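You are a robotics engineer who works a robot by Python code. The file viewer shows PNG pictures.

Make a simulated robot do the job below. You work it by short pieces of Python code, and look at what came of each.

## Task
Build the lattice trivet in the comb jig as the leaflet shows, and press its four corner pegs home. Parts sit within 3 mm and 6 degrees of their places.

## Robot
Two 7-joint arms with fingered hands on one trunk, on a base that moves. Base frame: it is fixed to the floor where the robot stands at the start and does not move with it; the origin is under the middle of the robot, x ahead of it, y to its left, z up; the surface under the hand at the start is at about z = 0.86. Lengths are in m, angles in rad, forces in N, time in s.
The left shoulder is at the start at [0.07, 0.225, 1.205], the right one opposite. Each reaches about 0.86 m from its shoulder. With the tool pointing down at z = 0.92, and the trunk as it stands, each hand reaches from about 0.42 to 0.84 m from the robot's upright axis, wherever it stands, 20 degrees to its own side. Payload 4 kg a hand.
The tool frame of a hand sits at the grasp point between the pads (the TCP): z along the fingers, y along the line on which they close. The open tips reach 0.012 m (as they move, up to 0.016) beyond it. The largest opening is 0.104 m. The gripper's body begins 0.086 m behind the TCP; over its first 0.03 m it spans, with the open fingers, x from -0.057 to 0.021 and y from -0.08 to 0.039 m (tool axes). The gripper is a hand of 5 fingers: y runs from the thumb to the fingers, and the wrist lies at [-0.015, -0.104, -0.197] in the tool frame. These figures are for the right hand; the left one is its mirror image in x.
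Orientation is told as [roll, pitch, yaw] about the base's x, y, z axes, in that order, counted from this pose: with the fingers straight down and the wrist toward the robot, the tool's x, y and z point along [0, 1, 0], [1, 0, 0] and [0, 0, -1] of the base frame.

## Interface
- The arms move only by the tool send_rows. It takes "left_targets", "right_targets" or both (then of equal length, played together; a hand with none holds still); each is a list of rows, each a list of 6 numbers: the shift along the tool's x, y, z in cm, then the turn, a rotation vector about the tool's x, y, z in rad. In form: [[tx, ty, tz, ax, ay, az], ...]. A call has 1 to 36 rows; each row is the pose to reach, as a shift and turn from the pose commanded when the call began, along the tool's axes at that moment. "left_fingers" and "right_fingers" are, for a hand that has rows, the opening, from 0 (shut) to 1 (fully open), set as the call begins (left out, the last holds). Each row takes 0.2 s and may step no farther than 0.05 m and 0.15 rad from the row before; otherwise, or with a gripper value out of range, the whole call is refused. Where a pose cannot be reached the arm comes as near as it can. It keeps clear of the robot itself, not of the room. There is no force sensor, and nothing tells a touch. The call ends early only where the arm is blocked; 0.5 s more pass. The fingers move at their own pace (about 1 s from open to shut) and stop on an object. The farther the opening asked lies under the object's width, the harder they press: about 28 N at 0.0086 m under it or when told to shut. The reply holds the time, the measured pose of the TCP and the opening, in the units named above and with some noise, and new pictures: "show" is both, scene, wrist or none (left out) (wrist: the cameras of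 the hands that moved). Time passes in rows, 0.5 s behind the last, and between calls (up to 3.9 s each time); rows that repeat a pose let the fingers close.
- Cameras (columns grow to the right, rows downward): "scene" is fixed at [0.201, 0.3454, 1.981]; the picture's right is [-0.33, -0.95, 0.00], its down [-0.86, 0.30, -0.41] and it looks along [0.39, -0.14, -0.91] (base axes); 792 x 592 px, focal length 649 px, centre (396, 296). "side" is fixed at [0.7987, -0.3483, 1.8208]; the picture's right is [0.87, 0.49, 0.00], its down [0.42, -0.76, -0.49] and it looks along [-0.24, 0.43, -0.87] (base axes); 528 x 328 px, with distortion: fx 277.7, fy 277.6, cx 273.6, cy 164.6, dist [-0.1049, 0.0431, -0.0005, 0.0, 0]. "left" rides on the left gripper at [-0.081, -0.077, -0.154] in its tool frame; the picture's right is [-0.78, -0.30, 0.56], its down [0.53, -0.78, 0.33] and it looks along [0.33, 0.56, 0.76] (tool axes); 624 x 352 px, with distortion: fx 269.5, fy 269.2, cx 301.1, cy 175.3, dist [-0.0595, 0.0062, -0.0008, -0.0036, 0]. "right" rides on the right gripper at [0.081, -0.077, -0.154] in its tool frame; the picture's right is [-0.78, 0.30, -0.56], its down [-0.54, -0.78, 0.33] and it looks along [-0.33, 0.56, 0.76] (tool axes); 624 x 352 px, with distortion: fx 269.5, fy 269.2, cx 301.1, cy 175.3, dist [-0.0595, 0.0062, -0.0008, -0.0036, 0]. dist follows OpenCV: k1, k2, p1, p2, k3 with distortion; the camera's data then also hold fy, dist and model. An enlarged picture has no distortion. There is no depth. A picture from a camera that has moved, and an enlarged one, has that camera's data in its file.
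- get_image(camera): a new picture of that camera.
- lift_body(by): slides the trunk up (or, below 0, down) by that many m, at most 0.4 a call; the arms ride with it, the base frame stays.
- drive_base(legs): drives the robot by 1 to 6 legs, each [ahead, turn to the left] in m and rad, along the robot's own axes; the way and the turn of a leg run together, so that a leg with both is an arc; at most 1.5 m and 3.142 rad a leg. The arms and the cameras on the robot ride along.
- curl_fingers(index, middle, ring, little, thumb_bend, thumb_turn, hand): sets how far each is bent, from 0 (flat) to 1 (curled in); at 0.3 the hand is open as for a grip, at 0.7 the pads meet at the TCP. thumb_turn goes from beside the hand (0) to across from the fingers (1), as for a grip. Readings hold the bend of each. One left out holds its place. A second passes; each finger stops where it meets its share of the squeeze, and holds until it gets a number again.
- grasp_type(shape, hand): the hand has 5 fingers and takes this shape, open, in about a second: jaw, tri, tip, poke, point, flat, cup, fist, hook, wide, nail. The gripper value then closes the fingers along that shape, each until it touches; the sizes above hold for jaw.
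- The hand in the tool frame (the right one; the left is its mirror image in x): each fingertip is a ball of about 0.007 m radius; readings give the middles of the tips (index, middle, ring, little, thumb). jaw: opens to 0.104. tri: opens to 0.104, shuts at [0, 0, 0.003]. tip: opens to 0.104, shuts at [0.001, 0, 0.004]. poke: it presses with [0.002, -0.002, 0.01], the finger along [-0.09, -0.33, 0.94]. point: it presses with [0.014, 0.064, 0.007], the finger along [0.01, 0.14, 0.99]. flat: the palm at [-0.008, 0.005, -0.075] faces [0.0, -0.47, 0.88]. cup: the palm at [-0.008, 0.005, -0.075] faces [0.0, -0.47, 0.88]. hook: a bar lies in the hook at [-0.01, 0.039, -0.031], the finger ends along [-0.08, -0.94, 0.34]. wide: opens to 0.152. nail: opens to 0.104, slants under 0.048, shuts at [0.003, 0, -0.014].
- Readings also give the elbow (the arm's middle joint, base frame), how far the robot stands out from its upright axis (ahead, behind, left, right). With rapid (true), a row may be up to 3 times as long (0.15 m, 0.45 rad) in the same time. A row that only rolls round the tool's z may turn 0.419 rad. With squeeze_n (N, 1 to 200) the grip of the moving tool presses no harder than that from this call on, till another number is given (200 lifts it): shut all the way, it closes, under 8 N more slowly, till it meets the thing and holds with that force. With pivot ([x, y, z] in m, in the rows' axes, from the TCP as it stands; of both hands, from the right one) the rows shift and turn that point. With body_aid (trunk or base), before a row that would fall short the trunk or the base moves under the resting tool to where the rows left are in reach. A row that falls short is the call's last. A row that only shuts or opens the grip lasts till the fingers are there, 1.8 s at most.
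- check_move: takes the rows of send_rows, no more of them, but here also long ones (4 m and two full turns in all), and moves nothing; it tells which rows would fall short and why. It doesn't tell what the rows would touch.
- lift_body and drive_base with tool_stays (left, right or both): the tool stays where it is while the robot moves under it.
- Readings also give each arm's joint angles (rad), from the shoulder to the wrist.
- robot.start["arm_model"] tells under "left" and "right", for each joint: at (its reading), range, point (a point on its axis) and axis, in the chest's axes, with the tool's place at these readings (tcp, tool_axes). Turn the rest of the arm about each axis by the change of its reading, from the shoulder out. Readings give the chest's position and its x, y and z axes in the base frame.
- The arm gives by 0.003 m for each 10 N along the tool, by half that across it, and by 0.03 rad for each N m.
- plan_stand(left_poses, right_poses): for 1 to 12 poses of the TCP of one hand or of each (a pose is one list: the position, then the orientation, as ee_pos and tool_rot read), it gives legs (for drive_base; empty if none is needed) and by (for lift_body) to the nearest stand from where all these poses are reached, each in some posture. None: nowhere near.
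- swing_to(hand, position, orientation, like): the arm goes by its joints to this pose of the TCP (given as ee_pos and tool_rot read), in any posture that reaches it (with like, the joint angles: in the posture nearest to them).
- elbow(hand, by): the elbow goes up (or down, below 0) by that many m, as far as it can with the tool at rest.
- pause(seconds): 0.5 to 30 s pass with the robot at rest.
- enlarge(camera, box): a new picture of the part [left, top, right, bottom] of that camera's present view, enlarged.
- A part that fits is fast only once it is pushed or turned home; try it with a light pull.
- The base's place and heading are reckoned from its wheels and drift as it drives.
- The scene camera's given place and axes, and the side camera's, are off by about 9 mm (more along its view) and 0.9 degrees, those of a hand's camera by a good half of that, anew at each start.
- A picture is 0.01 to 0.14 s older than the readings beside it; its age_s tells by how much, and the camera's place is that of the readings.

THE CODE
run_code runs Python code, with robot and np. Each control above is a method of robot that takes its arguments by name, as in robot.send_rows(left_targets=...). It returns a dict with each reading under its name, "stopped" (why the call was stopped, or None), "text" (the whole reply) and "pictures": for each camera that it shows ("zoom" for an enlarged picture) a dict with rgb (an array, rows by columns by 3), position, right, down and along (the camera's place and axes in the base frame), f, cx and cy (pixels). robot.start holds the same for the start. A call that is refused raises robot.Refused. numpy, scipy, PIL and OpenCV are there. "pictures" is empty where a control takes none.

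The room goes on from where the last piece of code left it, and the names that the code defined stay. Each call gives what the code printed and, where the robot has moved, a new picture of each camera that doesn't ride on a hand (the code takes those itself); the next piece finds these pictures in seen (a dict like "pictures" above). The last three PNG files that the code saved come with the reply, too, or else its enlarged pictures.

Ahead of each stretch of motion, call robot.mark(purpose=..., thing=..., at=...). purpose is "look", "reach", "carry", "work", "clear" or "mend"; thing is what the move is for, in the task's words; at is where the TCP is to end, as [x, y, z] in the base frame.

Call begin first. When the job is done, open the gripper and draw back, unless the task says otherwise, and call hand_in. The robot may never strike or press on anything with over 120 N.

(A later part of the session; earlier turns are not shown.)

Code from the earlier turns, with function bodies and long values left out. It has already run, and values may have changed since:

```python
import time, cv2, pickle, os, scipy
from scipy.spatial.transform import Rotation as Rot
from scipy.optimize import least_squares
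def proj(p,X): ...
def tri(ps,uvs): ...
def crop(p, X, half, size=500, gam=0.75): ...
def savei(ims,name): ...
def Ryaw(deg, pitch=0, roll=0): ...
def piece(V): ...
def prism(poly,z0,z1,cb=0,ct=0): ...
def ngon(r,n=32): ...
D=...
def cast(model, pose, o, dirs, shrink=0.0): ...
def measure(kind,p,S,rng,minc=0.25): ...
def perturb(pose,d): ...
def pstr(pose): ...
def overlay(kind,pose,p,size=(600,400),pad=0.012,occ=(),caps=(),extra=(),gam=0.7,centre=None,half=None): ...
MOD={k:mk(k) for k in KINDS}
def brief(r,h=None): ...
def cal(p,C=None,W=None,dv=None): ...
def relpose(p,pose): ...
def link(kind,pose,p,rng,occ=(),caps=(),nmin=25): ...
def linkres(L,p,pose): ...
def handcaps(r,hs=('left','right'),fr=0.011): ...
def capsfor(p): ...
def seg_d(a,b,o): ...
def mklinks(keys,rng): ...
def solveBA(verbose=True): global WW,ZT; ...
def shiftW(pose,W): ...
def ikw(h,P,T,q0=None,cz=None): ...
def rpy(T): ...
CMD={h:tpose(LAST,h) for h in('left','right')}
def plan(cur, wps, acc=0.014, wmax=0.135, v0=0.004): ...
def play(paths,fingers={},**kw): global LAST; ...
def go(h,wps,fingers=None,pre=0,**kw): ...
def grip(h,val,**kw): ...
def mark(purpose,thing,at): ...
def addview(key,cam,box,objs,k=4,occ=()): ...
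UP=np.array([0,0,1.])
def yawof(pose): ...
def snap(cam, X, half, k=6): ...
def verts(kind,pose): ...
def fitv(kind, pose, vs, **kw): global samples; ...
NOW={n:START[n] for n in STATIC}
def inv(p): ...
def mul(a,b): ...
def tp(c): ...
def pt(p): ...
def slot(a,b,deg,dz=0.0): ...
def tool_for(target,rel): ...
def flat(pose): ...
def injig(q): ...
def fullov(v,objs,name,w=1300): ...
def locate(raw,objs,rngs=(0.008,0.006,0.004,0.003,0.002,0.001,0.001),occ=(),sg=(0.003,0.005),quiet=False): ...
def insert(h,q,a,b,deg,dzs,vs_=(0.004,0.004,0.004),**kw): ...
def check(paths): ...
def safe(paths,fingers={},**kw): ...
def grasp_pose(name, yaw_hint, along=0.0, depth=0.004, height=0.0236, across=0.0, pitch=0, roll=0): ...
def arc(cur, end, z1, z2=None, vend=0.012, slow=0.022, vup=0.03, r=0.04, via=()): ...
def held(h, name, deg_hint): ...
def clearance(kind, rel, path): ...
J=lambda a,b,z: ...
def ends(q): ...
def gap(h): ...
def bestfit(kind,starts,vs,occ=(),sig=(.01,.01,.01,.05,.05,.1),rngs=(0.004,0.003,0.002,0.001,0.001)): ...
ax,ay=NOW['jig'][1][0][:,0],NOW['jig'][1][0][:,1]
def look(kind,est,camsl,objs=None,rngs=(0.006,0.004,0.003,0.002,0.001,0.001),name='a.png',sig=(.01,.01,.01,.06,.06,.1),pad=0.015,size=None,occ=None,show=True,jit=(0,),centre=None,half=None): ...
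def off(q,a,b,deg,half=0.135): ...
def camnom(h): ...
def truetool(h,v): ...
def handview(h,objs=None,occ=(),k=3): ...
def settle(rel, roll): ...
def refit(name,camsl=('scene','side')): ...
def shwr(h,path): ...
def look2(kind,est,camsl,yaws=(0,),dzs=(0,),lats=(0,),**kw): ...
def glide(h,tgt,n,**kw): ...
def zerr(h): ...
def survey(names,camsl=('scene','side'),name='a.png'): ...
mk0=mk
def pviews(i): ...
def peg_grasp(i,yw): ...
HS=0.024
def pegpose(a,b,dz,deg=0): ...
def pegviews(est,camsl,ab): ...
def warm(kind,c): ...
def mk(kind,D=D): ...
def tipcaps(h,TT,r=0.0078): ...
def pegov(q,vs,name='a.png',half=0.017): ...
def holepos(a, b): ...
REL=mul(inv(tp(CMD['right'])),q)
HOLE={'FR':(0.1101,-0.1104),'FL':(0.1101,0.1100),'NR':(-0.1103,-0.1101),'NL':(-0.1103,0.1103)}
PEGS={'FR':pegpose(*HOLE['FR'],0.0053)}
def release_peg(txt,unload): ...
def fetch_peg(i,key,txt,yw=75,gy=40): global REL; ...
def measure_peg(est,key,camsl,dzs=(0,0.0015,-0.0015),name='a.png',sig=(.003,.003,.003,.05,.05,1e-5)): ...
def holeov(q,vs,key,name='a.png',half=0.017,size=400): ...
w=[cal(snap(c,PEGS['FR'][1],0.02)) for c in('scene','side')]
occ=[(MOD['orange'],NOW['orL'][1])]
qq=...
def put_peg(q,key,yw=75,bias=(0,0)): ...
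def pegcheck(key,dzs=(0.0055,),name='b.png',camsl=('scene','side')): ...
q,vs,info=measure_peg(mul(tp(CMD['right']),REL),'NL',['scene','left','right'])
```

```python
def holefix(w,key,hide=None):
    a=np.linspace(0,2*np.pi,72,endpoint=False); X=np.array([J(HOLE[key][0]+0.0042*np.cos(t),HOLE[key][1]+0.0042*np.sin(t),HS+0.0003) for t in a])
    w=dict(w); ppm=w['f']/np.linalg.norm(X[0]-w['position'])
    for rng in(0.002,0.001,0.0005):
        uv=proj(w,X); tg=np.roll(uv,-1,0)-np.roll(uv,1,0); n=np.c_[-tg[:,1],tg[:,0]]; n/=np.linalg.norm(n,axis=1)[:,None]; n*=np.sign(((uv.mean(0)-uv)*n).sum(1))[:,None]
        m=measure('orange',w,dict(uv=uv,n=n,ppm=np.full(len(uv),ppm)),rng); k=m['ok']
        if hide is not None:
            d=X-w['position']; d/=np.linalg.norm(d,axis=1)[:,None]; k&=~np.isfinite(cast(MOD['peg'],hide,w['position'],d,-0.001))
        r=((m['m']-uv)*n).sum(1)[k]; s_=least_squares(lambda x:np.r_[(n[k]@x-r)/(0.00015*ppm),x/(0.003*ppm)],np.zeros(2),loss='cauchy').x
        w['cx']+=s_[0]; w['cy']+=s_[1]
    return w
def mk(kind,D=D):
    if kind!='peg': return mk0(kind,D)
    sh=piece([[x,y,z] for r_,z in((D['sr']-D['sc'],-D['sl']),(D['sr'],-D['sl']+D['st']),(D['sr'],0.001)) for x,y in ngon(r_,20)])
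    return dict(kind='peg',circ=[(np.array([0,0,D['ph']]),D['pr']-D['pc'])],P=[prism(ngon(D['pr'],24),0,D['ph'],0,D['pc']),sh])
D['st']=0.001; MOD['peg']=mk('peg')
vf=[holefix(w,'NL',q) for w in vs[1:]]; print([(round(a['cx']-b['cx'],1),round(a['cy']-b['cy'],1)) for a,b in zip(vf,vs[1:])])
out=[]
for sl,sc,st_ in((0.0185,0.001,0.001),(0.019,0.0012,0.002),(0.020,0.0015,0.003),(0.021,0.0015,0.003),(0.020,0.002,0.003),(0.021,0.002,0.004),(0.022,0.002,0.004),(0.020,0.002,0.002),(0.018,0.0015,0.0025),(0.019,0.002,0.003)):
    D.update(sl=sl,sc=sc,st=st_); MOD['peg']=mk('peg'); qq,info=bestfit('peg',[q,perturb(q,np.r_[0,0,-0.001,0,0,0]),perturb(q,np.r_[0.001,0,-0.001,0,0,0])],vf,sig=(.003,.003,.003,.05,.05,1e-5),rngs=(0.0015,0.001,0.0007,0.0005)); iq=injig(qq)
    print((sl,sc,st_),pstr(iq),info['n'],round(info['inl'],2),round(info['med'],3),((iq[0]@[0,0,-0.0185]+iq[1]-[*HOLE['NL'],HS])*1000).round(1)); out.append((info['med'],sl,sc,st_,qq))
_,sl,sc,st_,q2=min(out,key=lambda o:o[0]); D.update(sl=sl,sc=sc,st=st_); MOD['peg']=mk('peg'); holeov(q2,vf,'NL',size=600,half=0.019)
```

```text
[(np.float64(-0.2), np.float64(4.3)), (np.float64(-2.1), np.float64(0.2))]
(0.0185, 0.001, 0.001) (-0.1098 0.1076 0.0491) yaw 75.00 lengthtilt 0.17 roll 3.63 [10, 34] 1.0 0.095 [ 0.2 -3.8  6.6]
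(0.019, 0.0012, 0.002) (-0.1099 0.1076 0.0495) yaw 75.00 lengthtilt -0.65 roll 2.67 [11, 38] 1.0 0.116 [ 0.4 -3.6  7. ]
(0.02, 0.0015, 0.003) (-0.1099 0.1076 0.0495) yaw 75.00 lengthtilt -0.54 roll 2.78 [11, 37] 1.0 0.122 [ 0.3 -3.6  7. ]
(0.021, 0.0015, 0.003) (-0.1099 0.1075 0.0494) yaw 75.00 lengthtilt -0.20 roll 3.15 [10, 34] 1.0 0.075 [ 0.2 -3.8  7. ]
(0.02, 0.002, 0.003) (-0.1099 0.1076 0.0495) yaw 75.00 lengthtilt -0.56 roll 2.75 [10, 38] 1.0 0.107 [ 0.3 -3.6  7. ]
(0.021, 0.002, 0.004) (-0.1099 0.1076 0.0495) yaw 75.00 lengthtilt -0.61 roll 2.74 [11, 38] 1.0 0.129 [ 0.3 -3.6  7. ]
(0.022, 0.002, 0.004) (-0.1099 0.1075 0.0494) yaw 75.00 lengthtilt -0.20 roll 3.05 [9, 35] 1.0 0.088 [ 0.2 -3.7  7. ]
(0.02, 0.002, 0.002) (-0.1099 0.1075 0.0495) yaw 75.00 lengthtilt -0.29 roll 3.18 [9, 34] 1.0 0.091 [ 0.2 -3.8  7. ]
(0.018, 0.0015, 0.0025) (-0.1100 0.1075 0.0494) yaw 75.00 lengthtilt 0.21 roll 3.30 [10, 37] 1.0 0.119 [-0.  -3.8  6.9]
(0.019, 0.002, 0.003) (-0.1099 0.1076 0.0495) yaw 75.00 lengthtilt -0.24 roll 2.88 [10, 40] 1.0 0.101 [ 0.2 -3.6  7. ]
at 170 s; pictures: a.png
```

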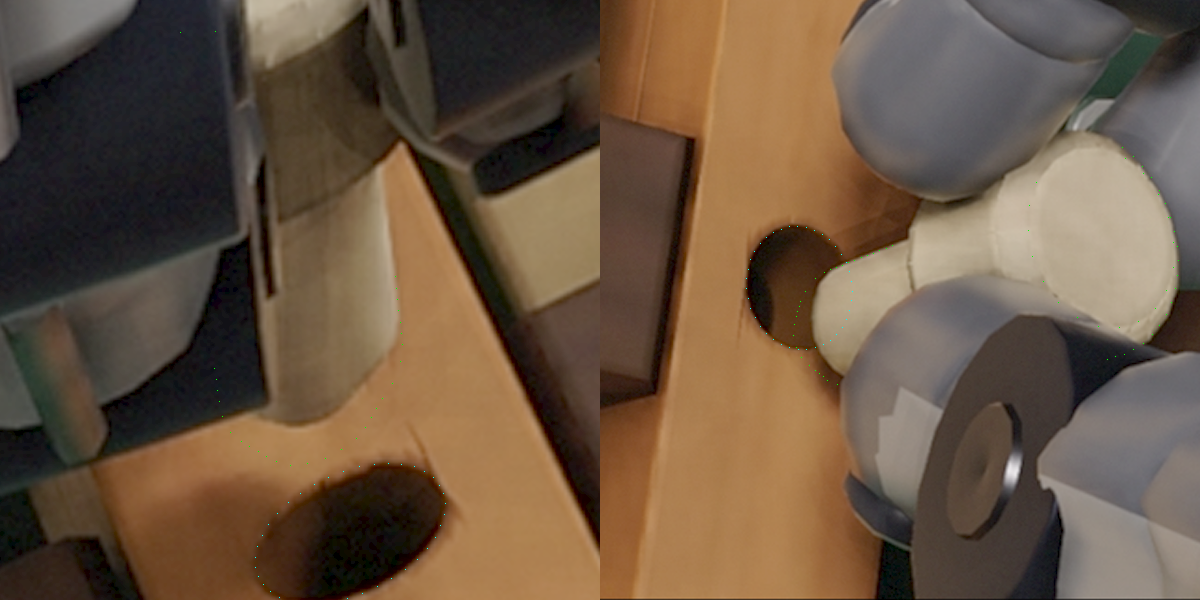

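```python
D.update(sl=0.018,sc=0.0014,st=0.002); MOD['peg']=mk('peg')
q2,info=bestfit('peg',[q2],vf,sig=(.003,.003,.003,.05,.05,1e-5),rngs=(0.001,0.0007,0.0005)); print(pstr(injig(q2)),info['n'],info['med'])
ok=put_peg(q2,'NL')
est=pegpose(*HOLE['NL'],0.0055 if ok else 0.018,75); vs=pegviews(est,['left','right'],HOLE['NL'])
savei([overlay('peg',est,w,(500,450),centre=est[1],half=0.02,gam=0.6) for w in vs],'a.png')
```

```text
(-0.1100 0.1076 0.0495) yaw 75.00 lengthtilt -0.14 roll 3.16 [9, 36] 0.07598551234002494
right 6 rows t=171.8 at [0.4218 0.4664 0.9216] err mm [ 0.  -0.7  1.4] mrad [-2. -1.  3.] w 0.0066 chest 1.206
right 3 rows t=172.8 at [0.4195 0.4666 0.912 ] err mm [-2.3 -0.5  0.8] mrad [-2. -1.  3.] w 0.0054 chest 1.206
 located left [-0.4 -2.1  0.1 -1.7 -0.9  1. ] [('redL1', 142, 1.0), ('redL2', 142, 1.0), ('ringLF', 106, 1.0), ('ringLN', 271, 0.96), ('jig', 423, 0.61), ('darkA', 279, 0.73), ('lightB', 149, 0.91), ('crossF', 238, 0.92), ('crossN', 190, 0.88), ('orR', 70, 1.0)]
 tool is off its command by [-1.2 -1.6  2. ] [-2. -1.  2.]
 located right [ 1.3  4.1  3.   6.9  0.3 -0.7] [('redL1', 45, 1.0), ('redL2', 125, 0.84), ('ringLN', 275, 0.89), ('jig', 164, 0.7), ('lightB', 37, 0.97), ('orR', 34, 0.68)]
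 tool is off its command by [ 3.  -0.8 -1. ] [ 4. -2.  6.]
at 173 s; pictures: scene, side, a.png
```

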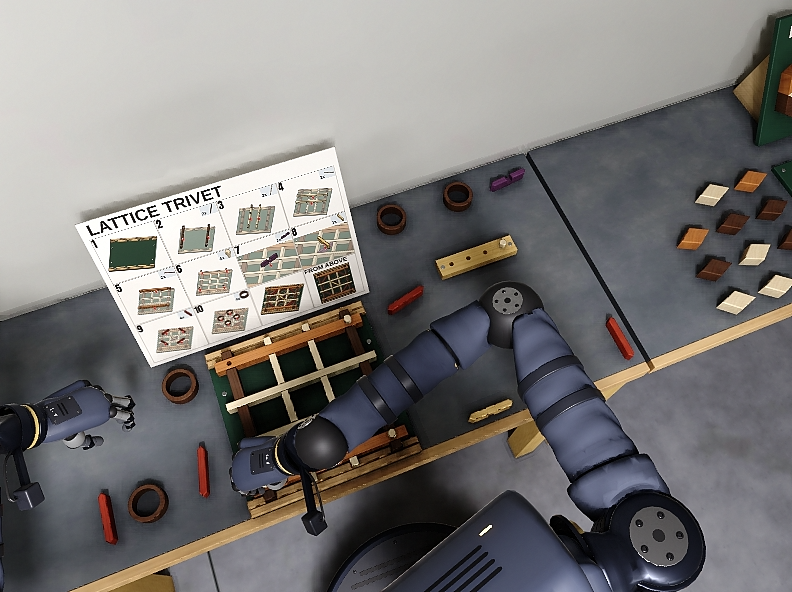

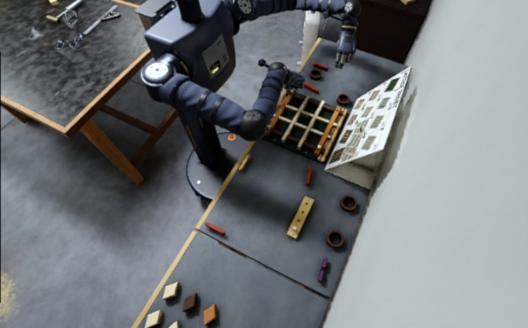

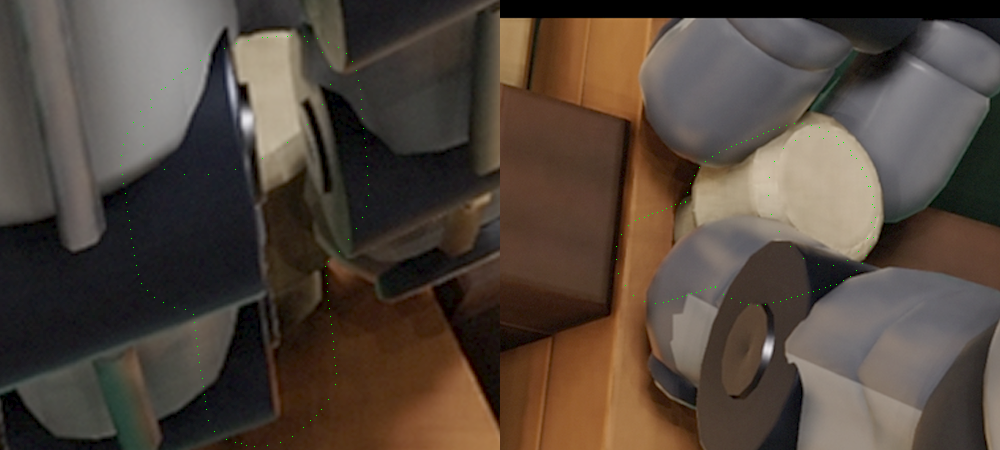

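```python
mark('clear','third corner peg',CMD['right'][0]); grip('right',0.26)
fetch_peg(3,'FL','fourth corner peg',yw=70)
est=mul(tp(CMD['right']),REL)
q,vs,info=measure_peg(est,'FL',['scene','side','left','right'])
vf=[holefix(w,'FL',q) for w in vs]; print([(round(float(a['cx']-b['cx']),1),round(float(a['cy']-b['cy']),1)) for a,b in zip(vf,vs)])
holeov(q,vs,'FL',size=330)
savei(pegcheck('NL',(0.003,0.0055,0.008)),'b.png')
```

```text
right 1 rows t=174.5 at [0.4208 0.4665 0.9115] err mm [-1.  -0.6  0.3] mrad [-5. -1.  4.] w 0.0270 chest 1.206
right 20 rows t=179.0 at [ 0.7153 -0.0808  0.8963] err mm [ 0.7 -0.9 -0.3] mrad [3. 1. 3.] w 0.0274 chest 1.203
right 1 rows t=180.3 at [ 0.7152 -0.0808  0.8967] err mm [ 0.6 -0.9  0.1] mrad [ 1. -0.  3.] w 0.0048 chest 1.203
[[0.0079, 0.0036, 0.0032], [-0.0093, 0.0107, 0.0042], [0.0019, -0.0127, 0.0028]]
right 19 rows t=184.8 at [0.6418 0.4745 0.9314] err mm [-0.7  0.8 -0.7] mrad [ 3. -3.  3.] w 0.0049 chest 1.204
tool off [-0.7 -1.6 -0.2]
peg (0.1103 0.1071 0.0473) yaw 69.97 lengthtilt 2.33 roll 1.69 [13, 16, 11, 24] inl 0.83 tip off hole [-0.6 -3.1  5.3]
[(-0.3, -0.7), (-0.1, -0.3), (0.7, 3.8), (0.5, 0.3)]
NL (-0.1102 0.1102 0.0322) yaw -0.00 lengthtilt 0.16 roll 0.33 [56, 0] 0.96
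at 185 s; pictures: scene, side, a.png, b.png
```

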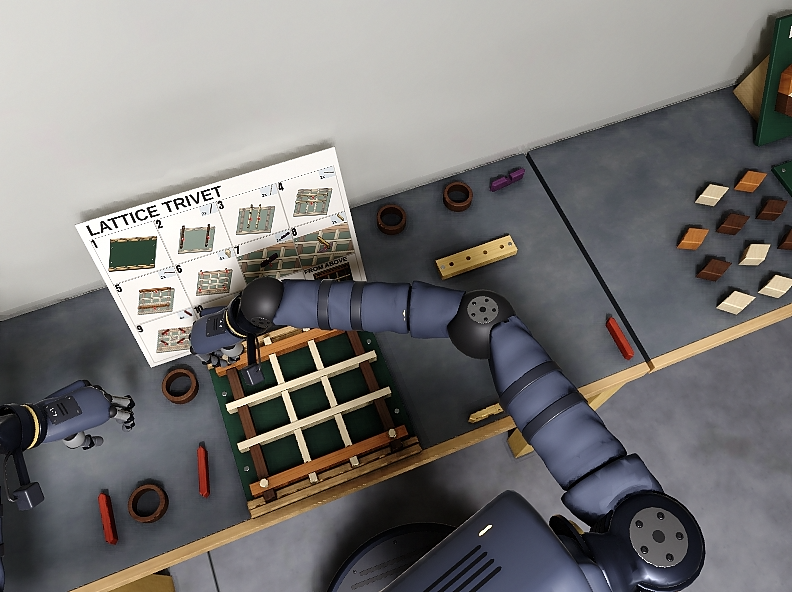

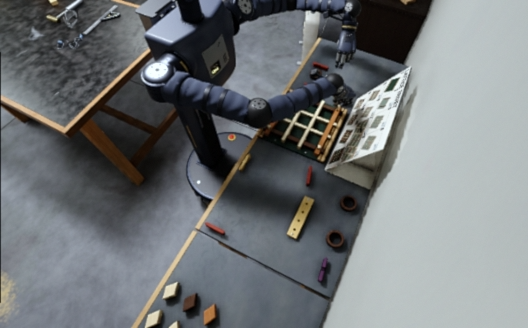

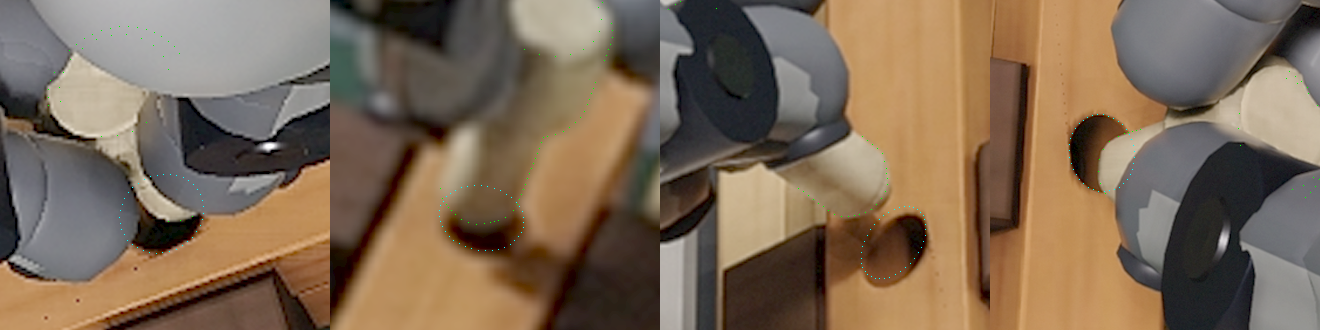

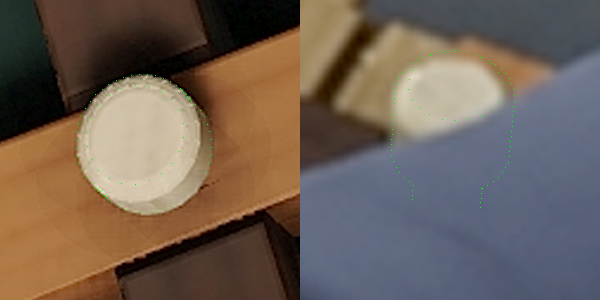

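```python
occ=[(MOD['orange'],NOW['orL'][1])]
sts=[q]+[perturb(q,np.r_[d,rv]) for d in([0,0.001,0],[0,0,0.001],[-0.001,0.001,0]) for rv in([0,0,0],[-0.05,0,0],[0.05,0,0],[0,0.05,0])]
q2,info=bestfit('peg',sts,vf,occ=occ,sig=(.003,.003,.003,.08,.08,1e-5),rngs=(0.0015,0.001,0.0007,0.0005)); iq=injig(q2)
print(pstr(iq),info['n'],info['inl'],info['med'],((iq[0]@[0,0,-D['sl']]+iq[1]-[*HOLE['FL'],HS])*1000).round(1))
ims=[overlay('peg',q2,w,(500,500),centre=q2[1]-UP*0.004,half=0.019,gam=0.6,caps=capsfor(w)) for w in vf]
savei([ims[:2],ims[2:]],'a.png')
```

```text
(0.1102 0.1069 0.0479) yaw 69.96 lengthtilt 3.76 roll 1.89 [16, 21, 10, 29] 0.8157894736842105 0.12557605906817143 [-1.2 -3.3  6. ]
at 185 s; pictures: a.png
```

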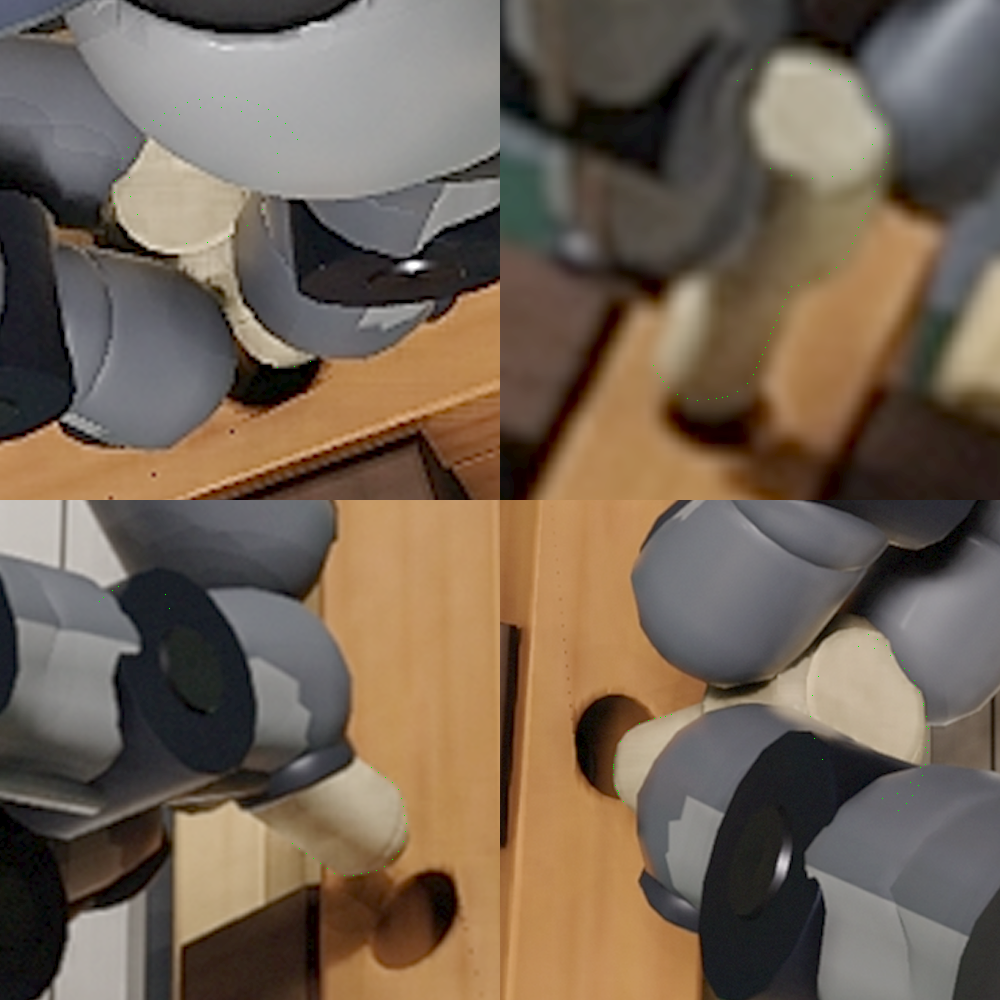

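```python
def ov2px(w,q,centre,half,size,xy):
    c=proj(w,centre); k=size/(2*half*w['f']/np.linalg.norm(q[1]-w['position'])); return c+(np.array(xy,float)-size/2)/k
cpt=q2[1]-UP*0.004; top=q2[1]+q2[0][:,2]*D['ph']
for w in vf:
    k=500/(2*0.019*w['f']/np.linalg.norm(q2[1]-w['position'])); print(w['cam'],((proj(w,top)-proj(w,cpt))*k+250).round(0))
ims=[]
for w in(vf[0],vf[1],vf[3]):
    im=crop(w,top,0.011,440,0.8); k=440/(2*0.011*w['f']/np.linalg.norm(top-w['position']))
    for a in np.linspace(0,2*np.pi,48):
        u=(proj(w,top+q2[0]@np.array([np.cos(a),np.sin(a),0])*0.0054)-proj(w,top))*k+220; cv2.circle(im,(int(u[0]),int(u[1])),1,(255,0,0),-1)
    ims.append(im)
savei(ims,'a.png')
```

```text
scene [204. 175.]
side [300. 119.]
left [114. 147.]
right [369. 221.]
at 185 s; pictures: a.png
```

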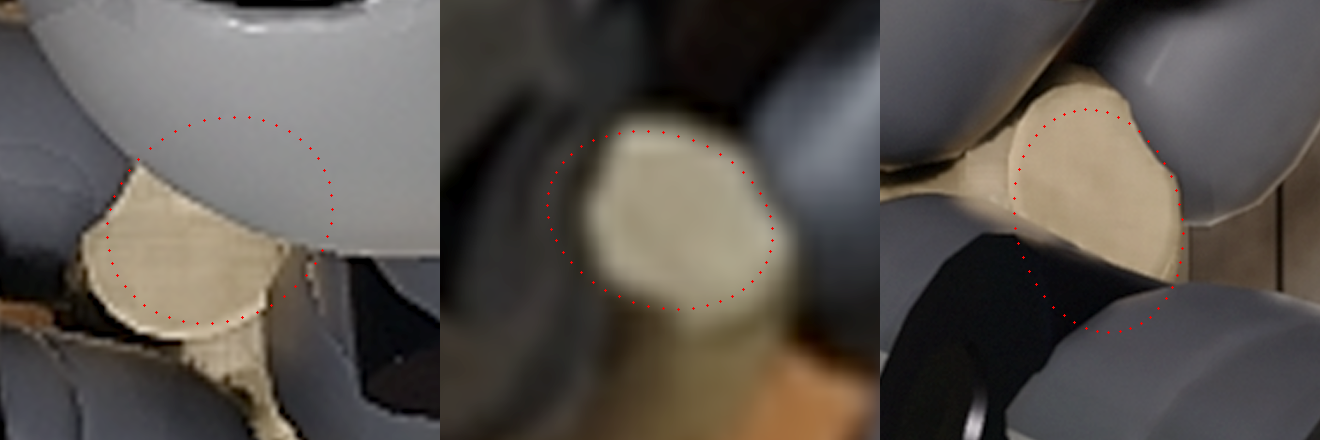

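```python
uvs=[]
for w,d in((vf[0],(-28,17)),(vf[1],(16,-2)),(vf[3],(-5,-27))):
    k=440/(2*0.011*w['f']/np.linalg.norm(top-w['position'])); uvs.append(proj(w,top)+np.array(d)/k)
t2=tri([vf[0],vf[1],vf[3]],uvs); tip=q2[1]-q2[0][:,2]*D['sl']; print('top moved',((t2-top)*1000).round(1),'length',np.linalg.norm(t2-tip))
zax=(t2-tip)/np.linalg.norm(t2-tip); rv=np.cross(q2[0][:,2],zax); q3=(Rot.from_rotvec(rv).as_matrix()@q2[0],tip+zax*D['sl'])
q3,info=fitv('peg',q3,vf,occ=occ,sig=(.0005,.0005,.0005,.015,.015,1e-5),rngs=(0.0007,0.0005)); iq=injig(q3)
print(pstr(iq),info['n'],info['inl'],info['med'],((iq[0]@[0,0,-D['sl']]+iq[1]-[*HOLE['FL'],HS])*1000).round(1))
ok=put_peg(q3,'FL',yw=70)
est=pegpose(*HOLE['FL'],0.0055 if ok else 0.018,70); vs=pegviews(est,['side','left','right'],HOLE['FL'])
savei([overlay('peg',est,w,(400,400),centre=est[1],half=0.02,gam=0.6) for w in vs],'a.png')
```

```text
top moved [ 0.3  1.6 -1.3] length 0.02722895633882079
(0.1104 0.1077 0.0477) yaw 69.98 lengthtilt 3.37 roll 5.26 [10, 14, 9, 26] 0.8983050847457628 0.08434272969415886 [-1.2 -3.5  5.8]
right 5 rows t=186.0 at [0.6411 0.4755 0.9224] err mm [-0.3  0.1  0.5] mrad [-1.  1.  5.] w 0.0050 chest 1.207
right 3 rows t=187.1 at [0.6403 0.4759 0.9158] err mm [-1.1  0.5  2.9] mrad [-2. -1.  5.] w 0.0052 chest 1.207
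 located left [-0.7 -2.3  0.1 -2.  -0.2  1.1] [('redL1', 142, 1.0), ('redL2', 142, 1.0), ('ringLF', 106, 1.0), ('ringLN', 271, 0.96), ('jig', 329, 0.57), ('darkA', 259, 0.83), ('lightB', 141, 0.96), ('crossF', 269, 0.89), ('crossN', 207, 0.94), ('orR', 153, 0.97)]
 tool is off its command by [-1.1 -1.5  2.1] [-2. -1.  2.]
 located right [2.  0.7 1.  1.7 0.2 0.2] [('redL1', 101, 1.0), ('ringLF', 269, 0.99), ('darkA', 97, 0.87), ('lightB', 52, 0.54), ('crossF', 126, 1.0), ('crossN', 49, 0.84), ('orL', 87, 0.99)]
 tool is off its command by [-0.  -1.   2.5] [-1. -3.  4.]
at 187 s; pictures: scene, side, a.png
```

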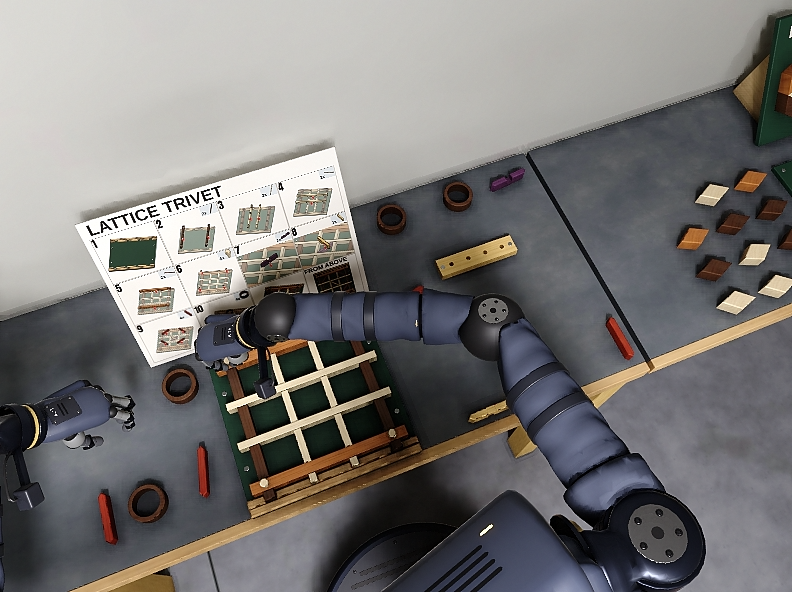

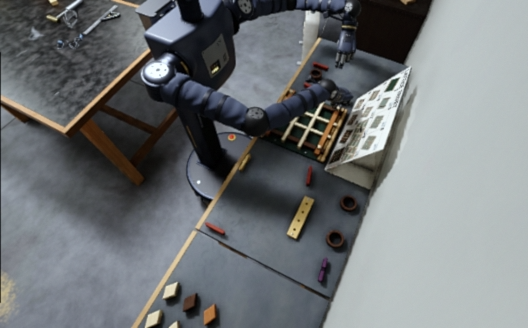

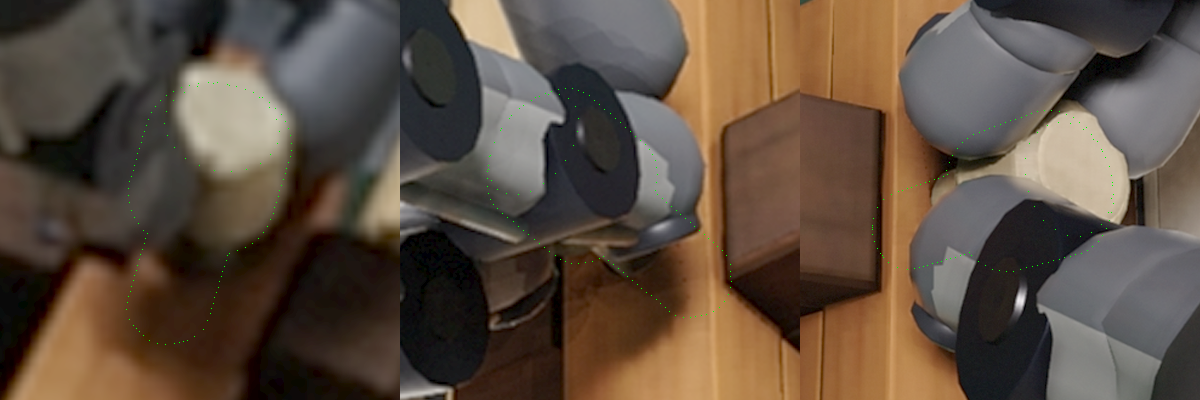

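```python
mark('clear','fourth corner peg',CMD['right'][0]+UP*0.03); grip('right',0.26)
TOPH=J(0,0,0.0245+0.0104)[2]; PK=np.array([0.002,-0.002,0.01])
def poke_at(key,dz,yw=70,bias=(0,0)):
    T=Ryaw(yw); return (J(HOLE[key][0]+bias[0],HOLE[key][1]+bias[1],0.0349+dz)-T@PK,T)
Hv=poke_at('FL',0.022); c=CMD['right']; mark('reach','far left corner peg',poke_at('FL',0.006)[0])
go('right',[(c[0]+UP*0.018,c[1],0.012,0.006),(Hv[0],Hv[1],0.012)])
LAST=robot.grasp_type(shape='poke',hand='right'); brief(LAST,'right')
v,TT=handview('right'); P,T=TT; tips=np.array(LAST['right_fingertips']); print('index tip in jig',(injig((np.eye(3),P+T@tips[0]))[1]*1000).round(1))
e=pegpose(*HOLE['FL'],0.006); vs=pegviews(perturb(e,np.r_[0,0,0.012,0,0,0]),['side','left','right'],HOLE['FL']); ims=[]
for w in vs:
    cpt=e[1]+UP*0.02; im=overlay('peg',e,w,(400,450),centre=cpt,half=0.032,gam=0.6); k=400/(2*0.032*w['f']/np.linalg.norm(e[1]-w['position'])); X=P+T@tips[0]
    u=(proj(w,X)-proj(w,cpt))*k+[200,225]; cv2.circle(im,(int(u[0]),int(u[1])),int(0.007*w['f']/((X-w['position'])@w['along'])*k),(255,0,0),1); ims.append(im)
savei(ims,'a.png')
```

```text
right 1 rows t=188.7 at [0.6405 0.4751 0.9135] err mm [-0.9 -0.3  0.6] mrad [-1.  1.  5.] w 0.0272 chest 1.207
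right 4 rows t=189.9 at [0.6451 0.4737 0.9435] err mm [-0.8 -1.3  0.1] mrad [-0. -1. -1.] w 0.0272 chest 1.207
t 191.5 stopped None base [0.0818, 0.2713, 0.006] chest z 1.207
right [0.6449, 0.4735, 0.9432] [-0.003, 0.0, 1.221] w 0.0 poke q [1.433, -0.096, -1.576, 1.035, 1.51, -0.866, -0.106] elbow [0.4745, 0.0989, 1.1647]
  tips [[0.0018, 0.0074, 0.0053], [-0.0086, -0.0031, -0.0452], [-0.0252, -0.0066, -0.0521], [-0.039, -0.0083, -0.0561], [0.0119, 0.0006, -0.039]] bend [0.66, 0.91, 0.93, 0.92, 1.0, 0.92]
 located right [ 0.6 -0.2  0.1  0.3  0.6 -0.8] [('redL1', 119, 1.0), ('ringLF', 269, 0.99), ('ringLN', 102, 0.94), ('jig', 53, 1.0), ('darkA', 136, 0.95), ('lightB', 66, 0.88), ('crossF', 133, 0.99), ('crossN', 57, 0.96), ('orL', 148, 0.98)]
 tool is off its command by [-0.5 -3.   0.2] [-5. -3. -1.]
index tip in jig [113.2 115.6  61.8]
 located left [-0.4 -2.1  0.  -1.5 -1.   1.1] [('redL1', 142, 1.0), ('redL2', 142, 1.0), ('ringLF', 106, 1.0), ('ringLN', 271, 0.97), ('jig', 421, 0.57), ('darkA', 320, 0.75), ('lightB', 190, 0.92), ('crossF', 267, 0.91), ('crossN', 204, 0.93), ('orR', 154, 0.97)]
 tool is off its command by [-1.  -1.4  1.9] [-2. -1.  2.]
 located right [ 0.6 -0.2  0.1  0.3  0.7 -0.8] [('redL1', 119, 1.0), ('ringLF', 271, 1.0), ('ringLN', 102, 0.96), ('jig', 54, 1.0), ('darkA', 138, 0.93), ('lightB', 67, 0.88), ('crossF', 133, 1.0), ('crossN', 57, 0.96), ('orL', 148, 0.98)]
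 tool is off its command by [-0.5 -3.   0.2] [-5. -3. -1.]
at 191 s; pictures: scene, side, a.png
```

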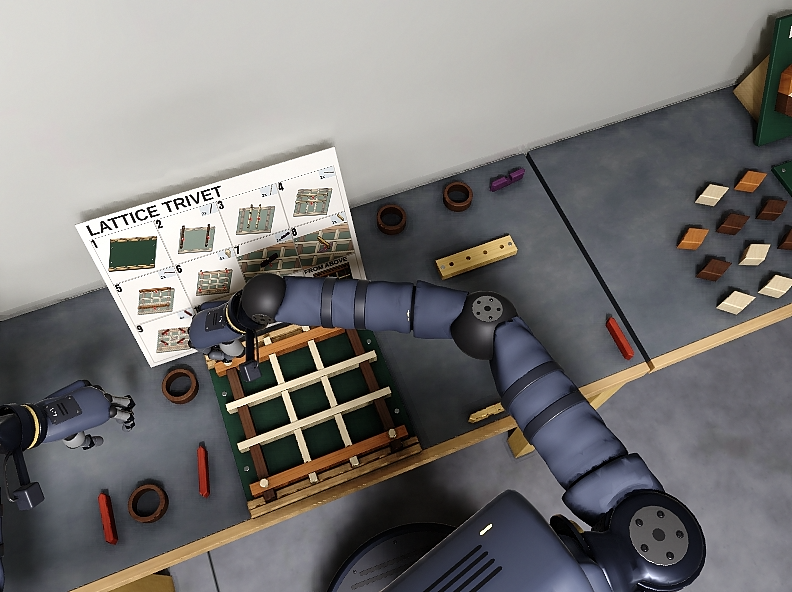

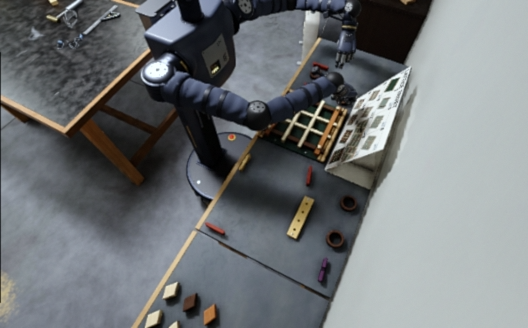

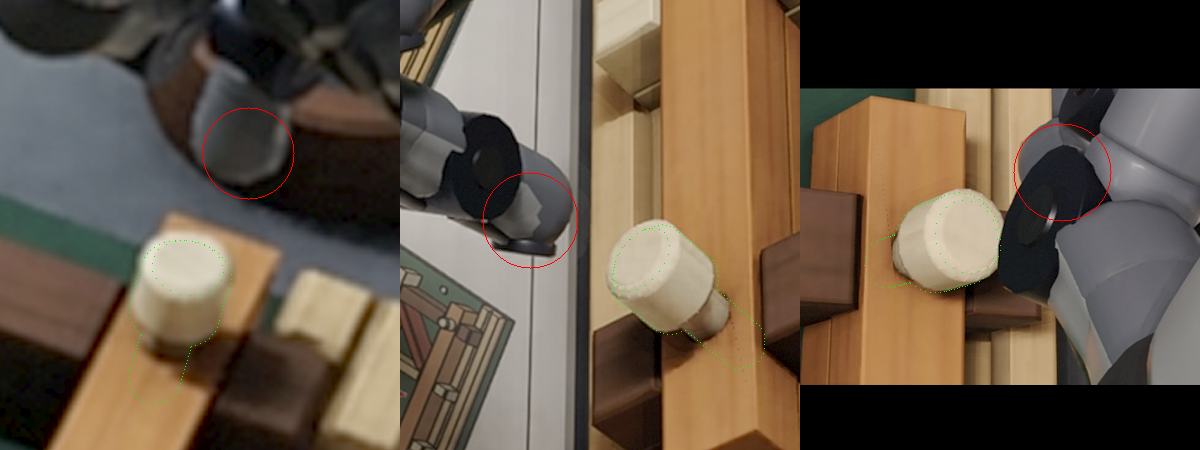

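```python
LAST=robot.pause(seconds=0.5); brief(LAST,'right')
import io,contextlib
def quiet(f,*a,**k):
    with contextlib.redirect_stdout(io.StringIO()): return f(*a,**k)
def pokeview(key,camsl,dz,name='a.png'):
    v,TT=quiet(handview,'right'); P,T=TT; tips=np.array(LAST['right_fingertips']); X=P+T@tips[0]; print('tool off',((P-CMD['right'][0])*1000).round(1),'index tip in jig',(injig((np.eye(3),X))[1]*1000).round(1),tips[0])
    e=pegpose(*HOLE[key],dz); vs=quiet(pegviews,perturb(e,np.r_[0,0,0.012,0,0,0]),camsl,HOLE[key]); ims=[]; occ=[(MOD['orange'],NOW['orL' if key[0]=='F' else 'orR'][1])]
    for w in vs:
        w['caps']=[]; cpt=e[1]+UP*0.014; im=overlay('peg',e,w,(400,450),centre=cpt,half=0.026,gam=0.6,occ=occ); k=400/(2*0.026*w['f']/np.linalg.norm(e[1]-w['position']))
        u=(proj(w,X)-proj(w,cpt))*k+[200,225]; cv2.circle(im,(int(u[0]),int(u[1])),int(0.007*w['f']/((X-w['position'])@w['along'])*k),(255,0,0),1); ims.append(im)
    savei(ims,name); return X,vs
X,vs=pokeview('FL',['side','left','right'],0.006)
```

```text
t 192.0 stopped None base [0.0818, 0.2713, 0.006] chest z 1.207
right [0.645, 0.4736, 0.9432] [-0.003, 0.0, 1.221] w 0.0 poke q [1.433, -0.096, -1.576, 1.033, 1.51, -0.867, -0.108] elbow [0.4745, 0.0989, 1.1647]
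  tips [[0.0022, 0.0003, 0.0028], [-0.009, -0.0042, -0.0474], [-0.025, -0.0068, -0.0551], [-0.0389, -0.0089, -0.0623], [0.0055, -0.0024, -0.0402]] bend [0.71, 0.93, 0.95, 0.96, 1.0, 1.0]
tool off [-0.4 -2.9  0.2] index tip in jig [110.3 109.3  64.3] [0.0022 0.0003 0.0028]
at 192 s; pictures: scene, side, a.png
```

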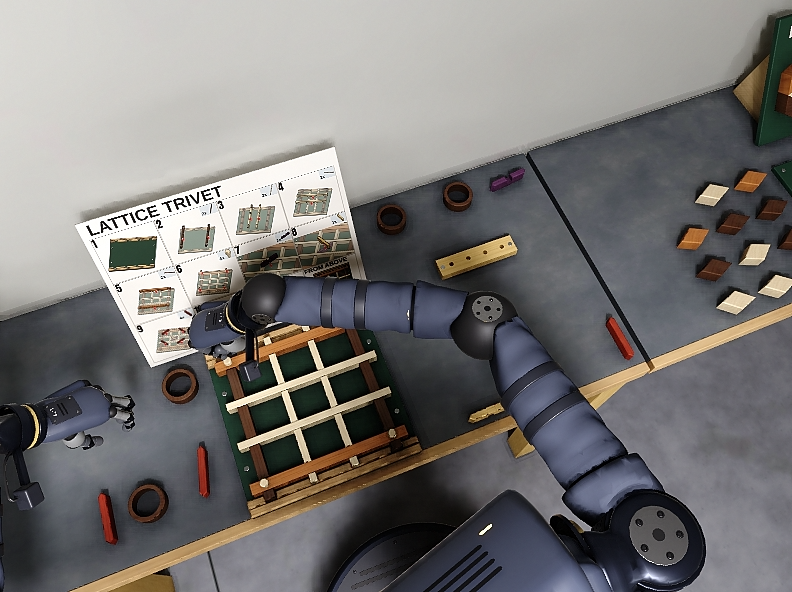

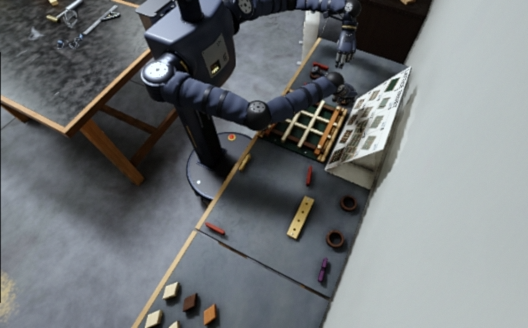

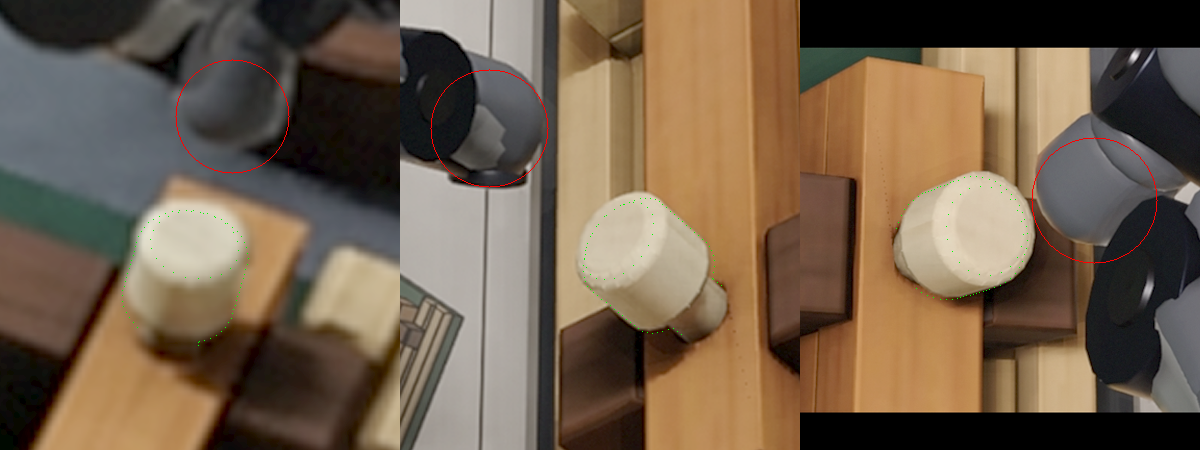

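```python
PK=np.array([0.0022,0.0003,0.0098]); c=CMD['right']
mark('work','far left corner peg',c[0]-UP*0.0224)
go('right',[(c[0]-UP*0.014,c[1],0.008,0),(c[0]-UP*0.0314,c[1],0.0035)],squeeze_n=200); print(LAST['right_fingertips'][0],LAST['right_bend'])
X,vs=pokeview('FL',['side','left','right'],0.0005)
```

```text
right 7 rows t=193.8 at [0.6442 0.4771 0.9213] err mm [-1.7  2.1  9.3] mrad [ 8. -6.  1.] w 0.0000 chest 1.206
[0.0034, -0.001, 0.0027] [0.72, 0.93, 0.95, 0.96, 1.0, 1.0]
tool off [-0.4  1.4  9.3] index tip in jig [108.9 112.9  42.1] [ 0.0034 -0.001   0.0027]
at 194 s; pictures: scene, side, a.png
```

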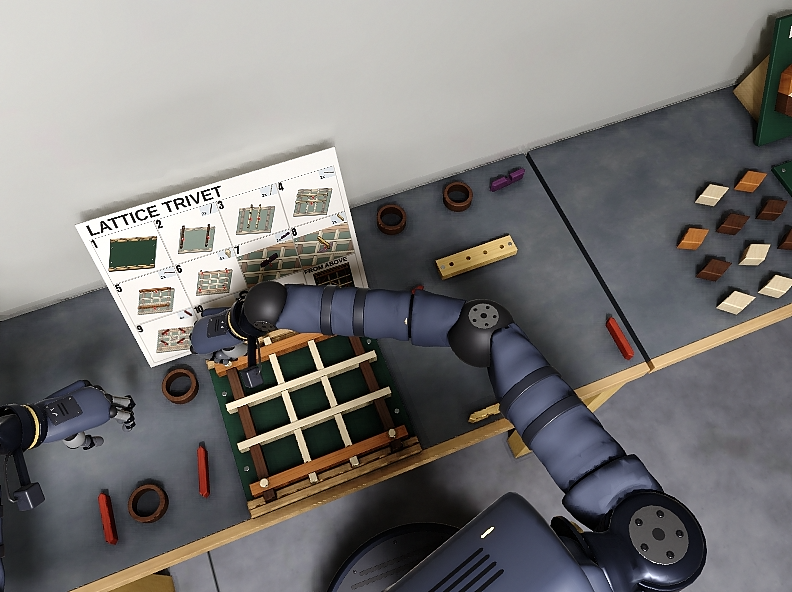

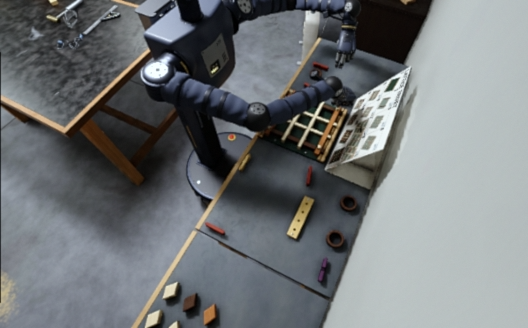

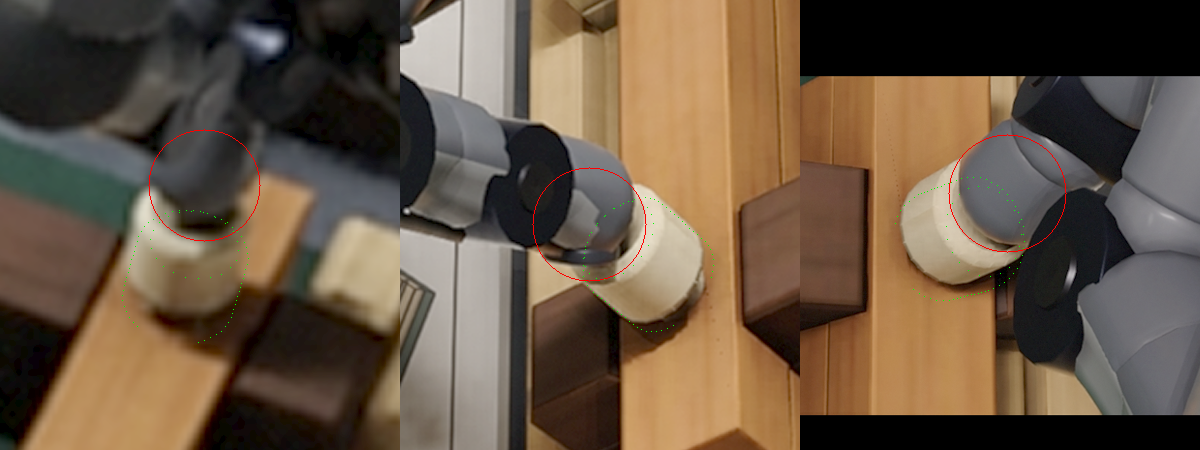

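```python
def pegfit(key,vs,X=None,name='a.png'):
    occ=[(MOD['orange'],NOW['orL' if key[0]=='F' else 'orR'][1])]
    if X is not None:
        T=CMD['right'][1]
        for w in vs: w['caps']=[(X,X+T@np.array([0,0.007,-0.02]),0.008)]
    sts=[perturb(pegpose(*HOLE[key],dz),np.r_[0,db,0,-db/0.012,0,0]) for dz in(0,0.0015,0.003,0.0045,0.006) for db in(0,0.0008)]
    q,info=bestfit('peg',sts,vs,occ=occ,sig=(.001,.001,.003,.05,.05,1e-5),rngs=(0.0012,0.0008,0.0005)); iq=injig(q)
    print(key,pstr(iq),info['n'],'inl %.2f'%info['inl'],'head above slat %.1f mm'%((iq[1][2]-0.0245)*1000))
    savei([overlay('peg',q,w,(1200//len(vs),400),centre=q[1]+UP*0.003,half=0.014,gam=0.6,occ=occ,caps=capsfor(w)) for w in vs],name); return q
q=pegfit('FL',vs,X)
```

```text
FL (0.1088 0.1112 0.0289) yaw -0.09 lengthtilt -3.64 roll -1.31 [14, 15, 12] inl 0.95 head above slat 4.4 mm
at 194 s; pictures: a.png
```

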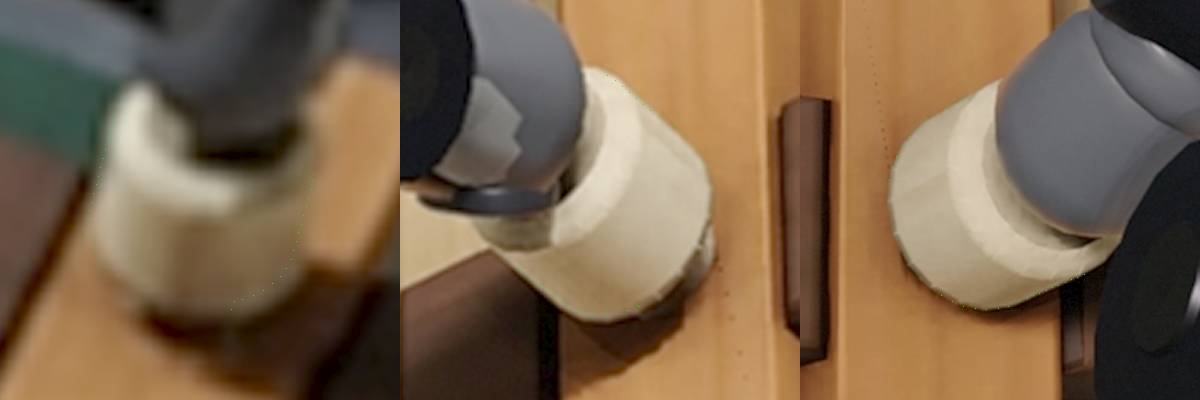

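```python
c=CMD['right']; s_=ax*0.0018-ay*0.0027
play({'right':[(c[0]+s_*0.6+UP*0.0015,c[1]),(c[0]+s_+UP*0.001,c[1]),(c[0]+s_-UP*0.002,c[1]),(c[0]+s_-UP*0.004,c[1])]})
X,vs=pokeview('FL',['side','left','right'],0.0005); q=pegfit('FL',vs,X)
```

```text
right 4 rows t=195.1 at [0.6452 0.4751 0.9167] err mm [-2.6  2.8  8.7] mrad [ 8. -6.  1.] w 0.0000 chest 1.206
tool off [-1.4  1.4  9.8] index tip in jig [111.3 109.7  38.3] [ 0.0017 -0.0009  0.003 ]
FL (0.1101 0.1100 0.0239) yaw -0.03 lengthtilt -2.01 roll -0.46 [15, 17, 16] inl 0.92 head above slat -0.6 mm
at 195 s; pictures: scene, side, a.png
```

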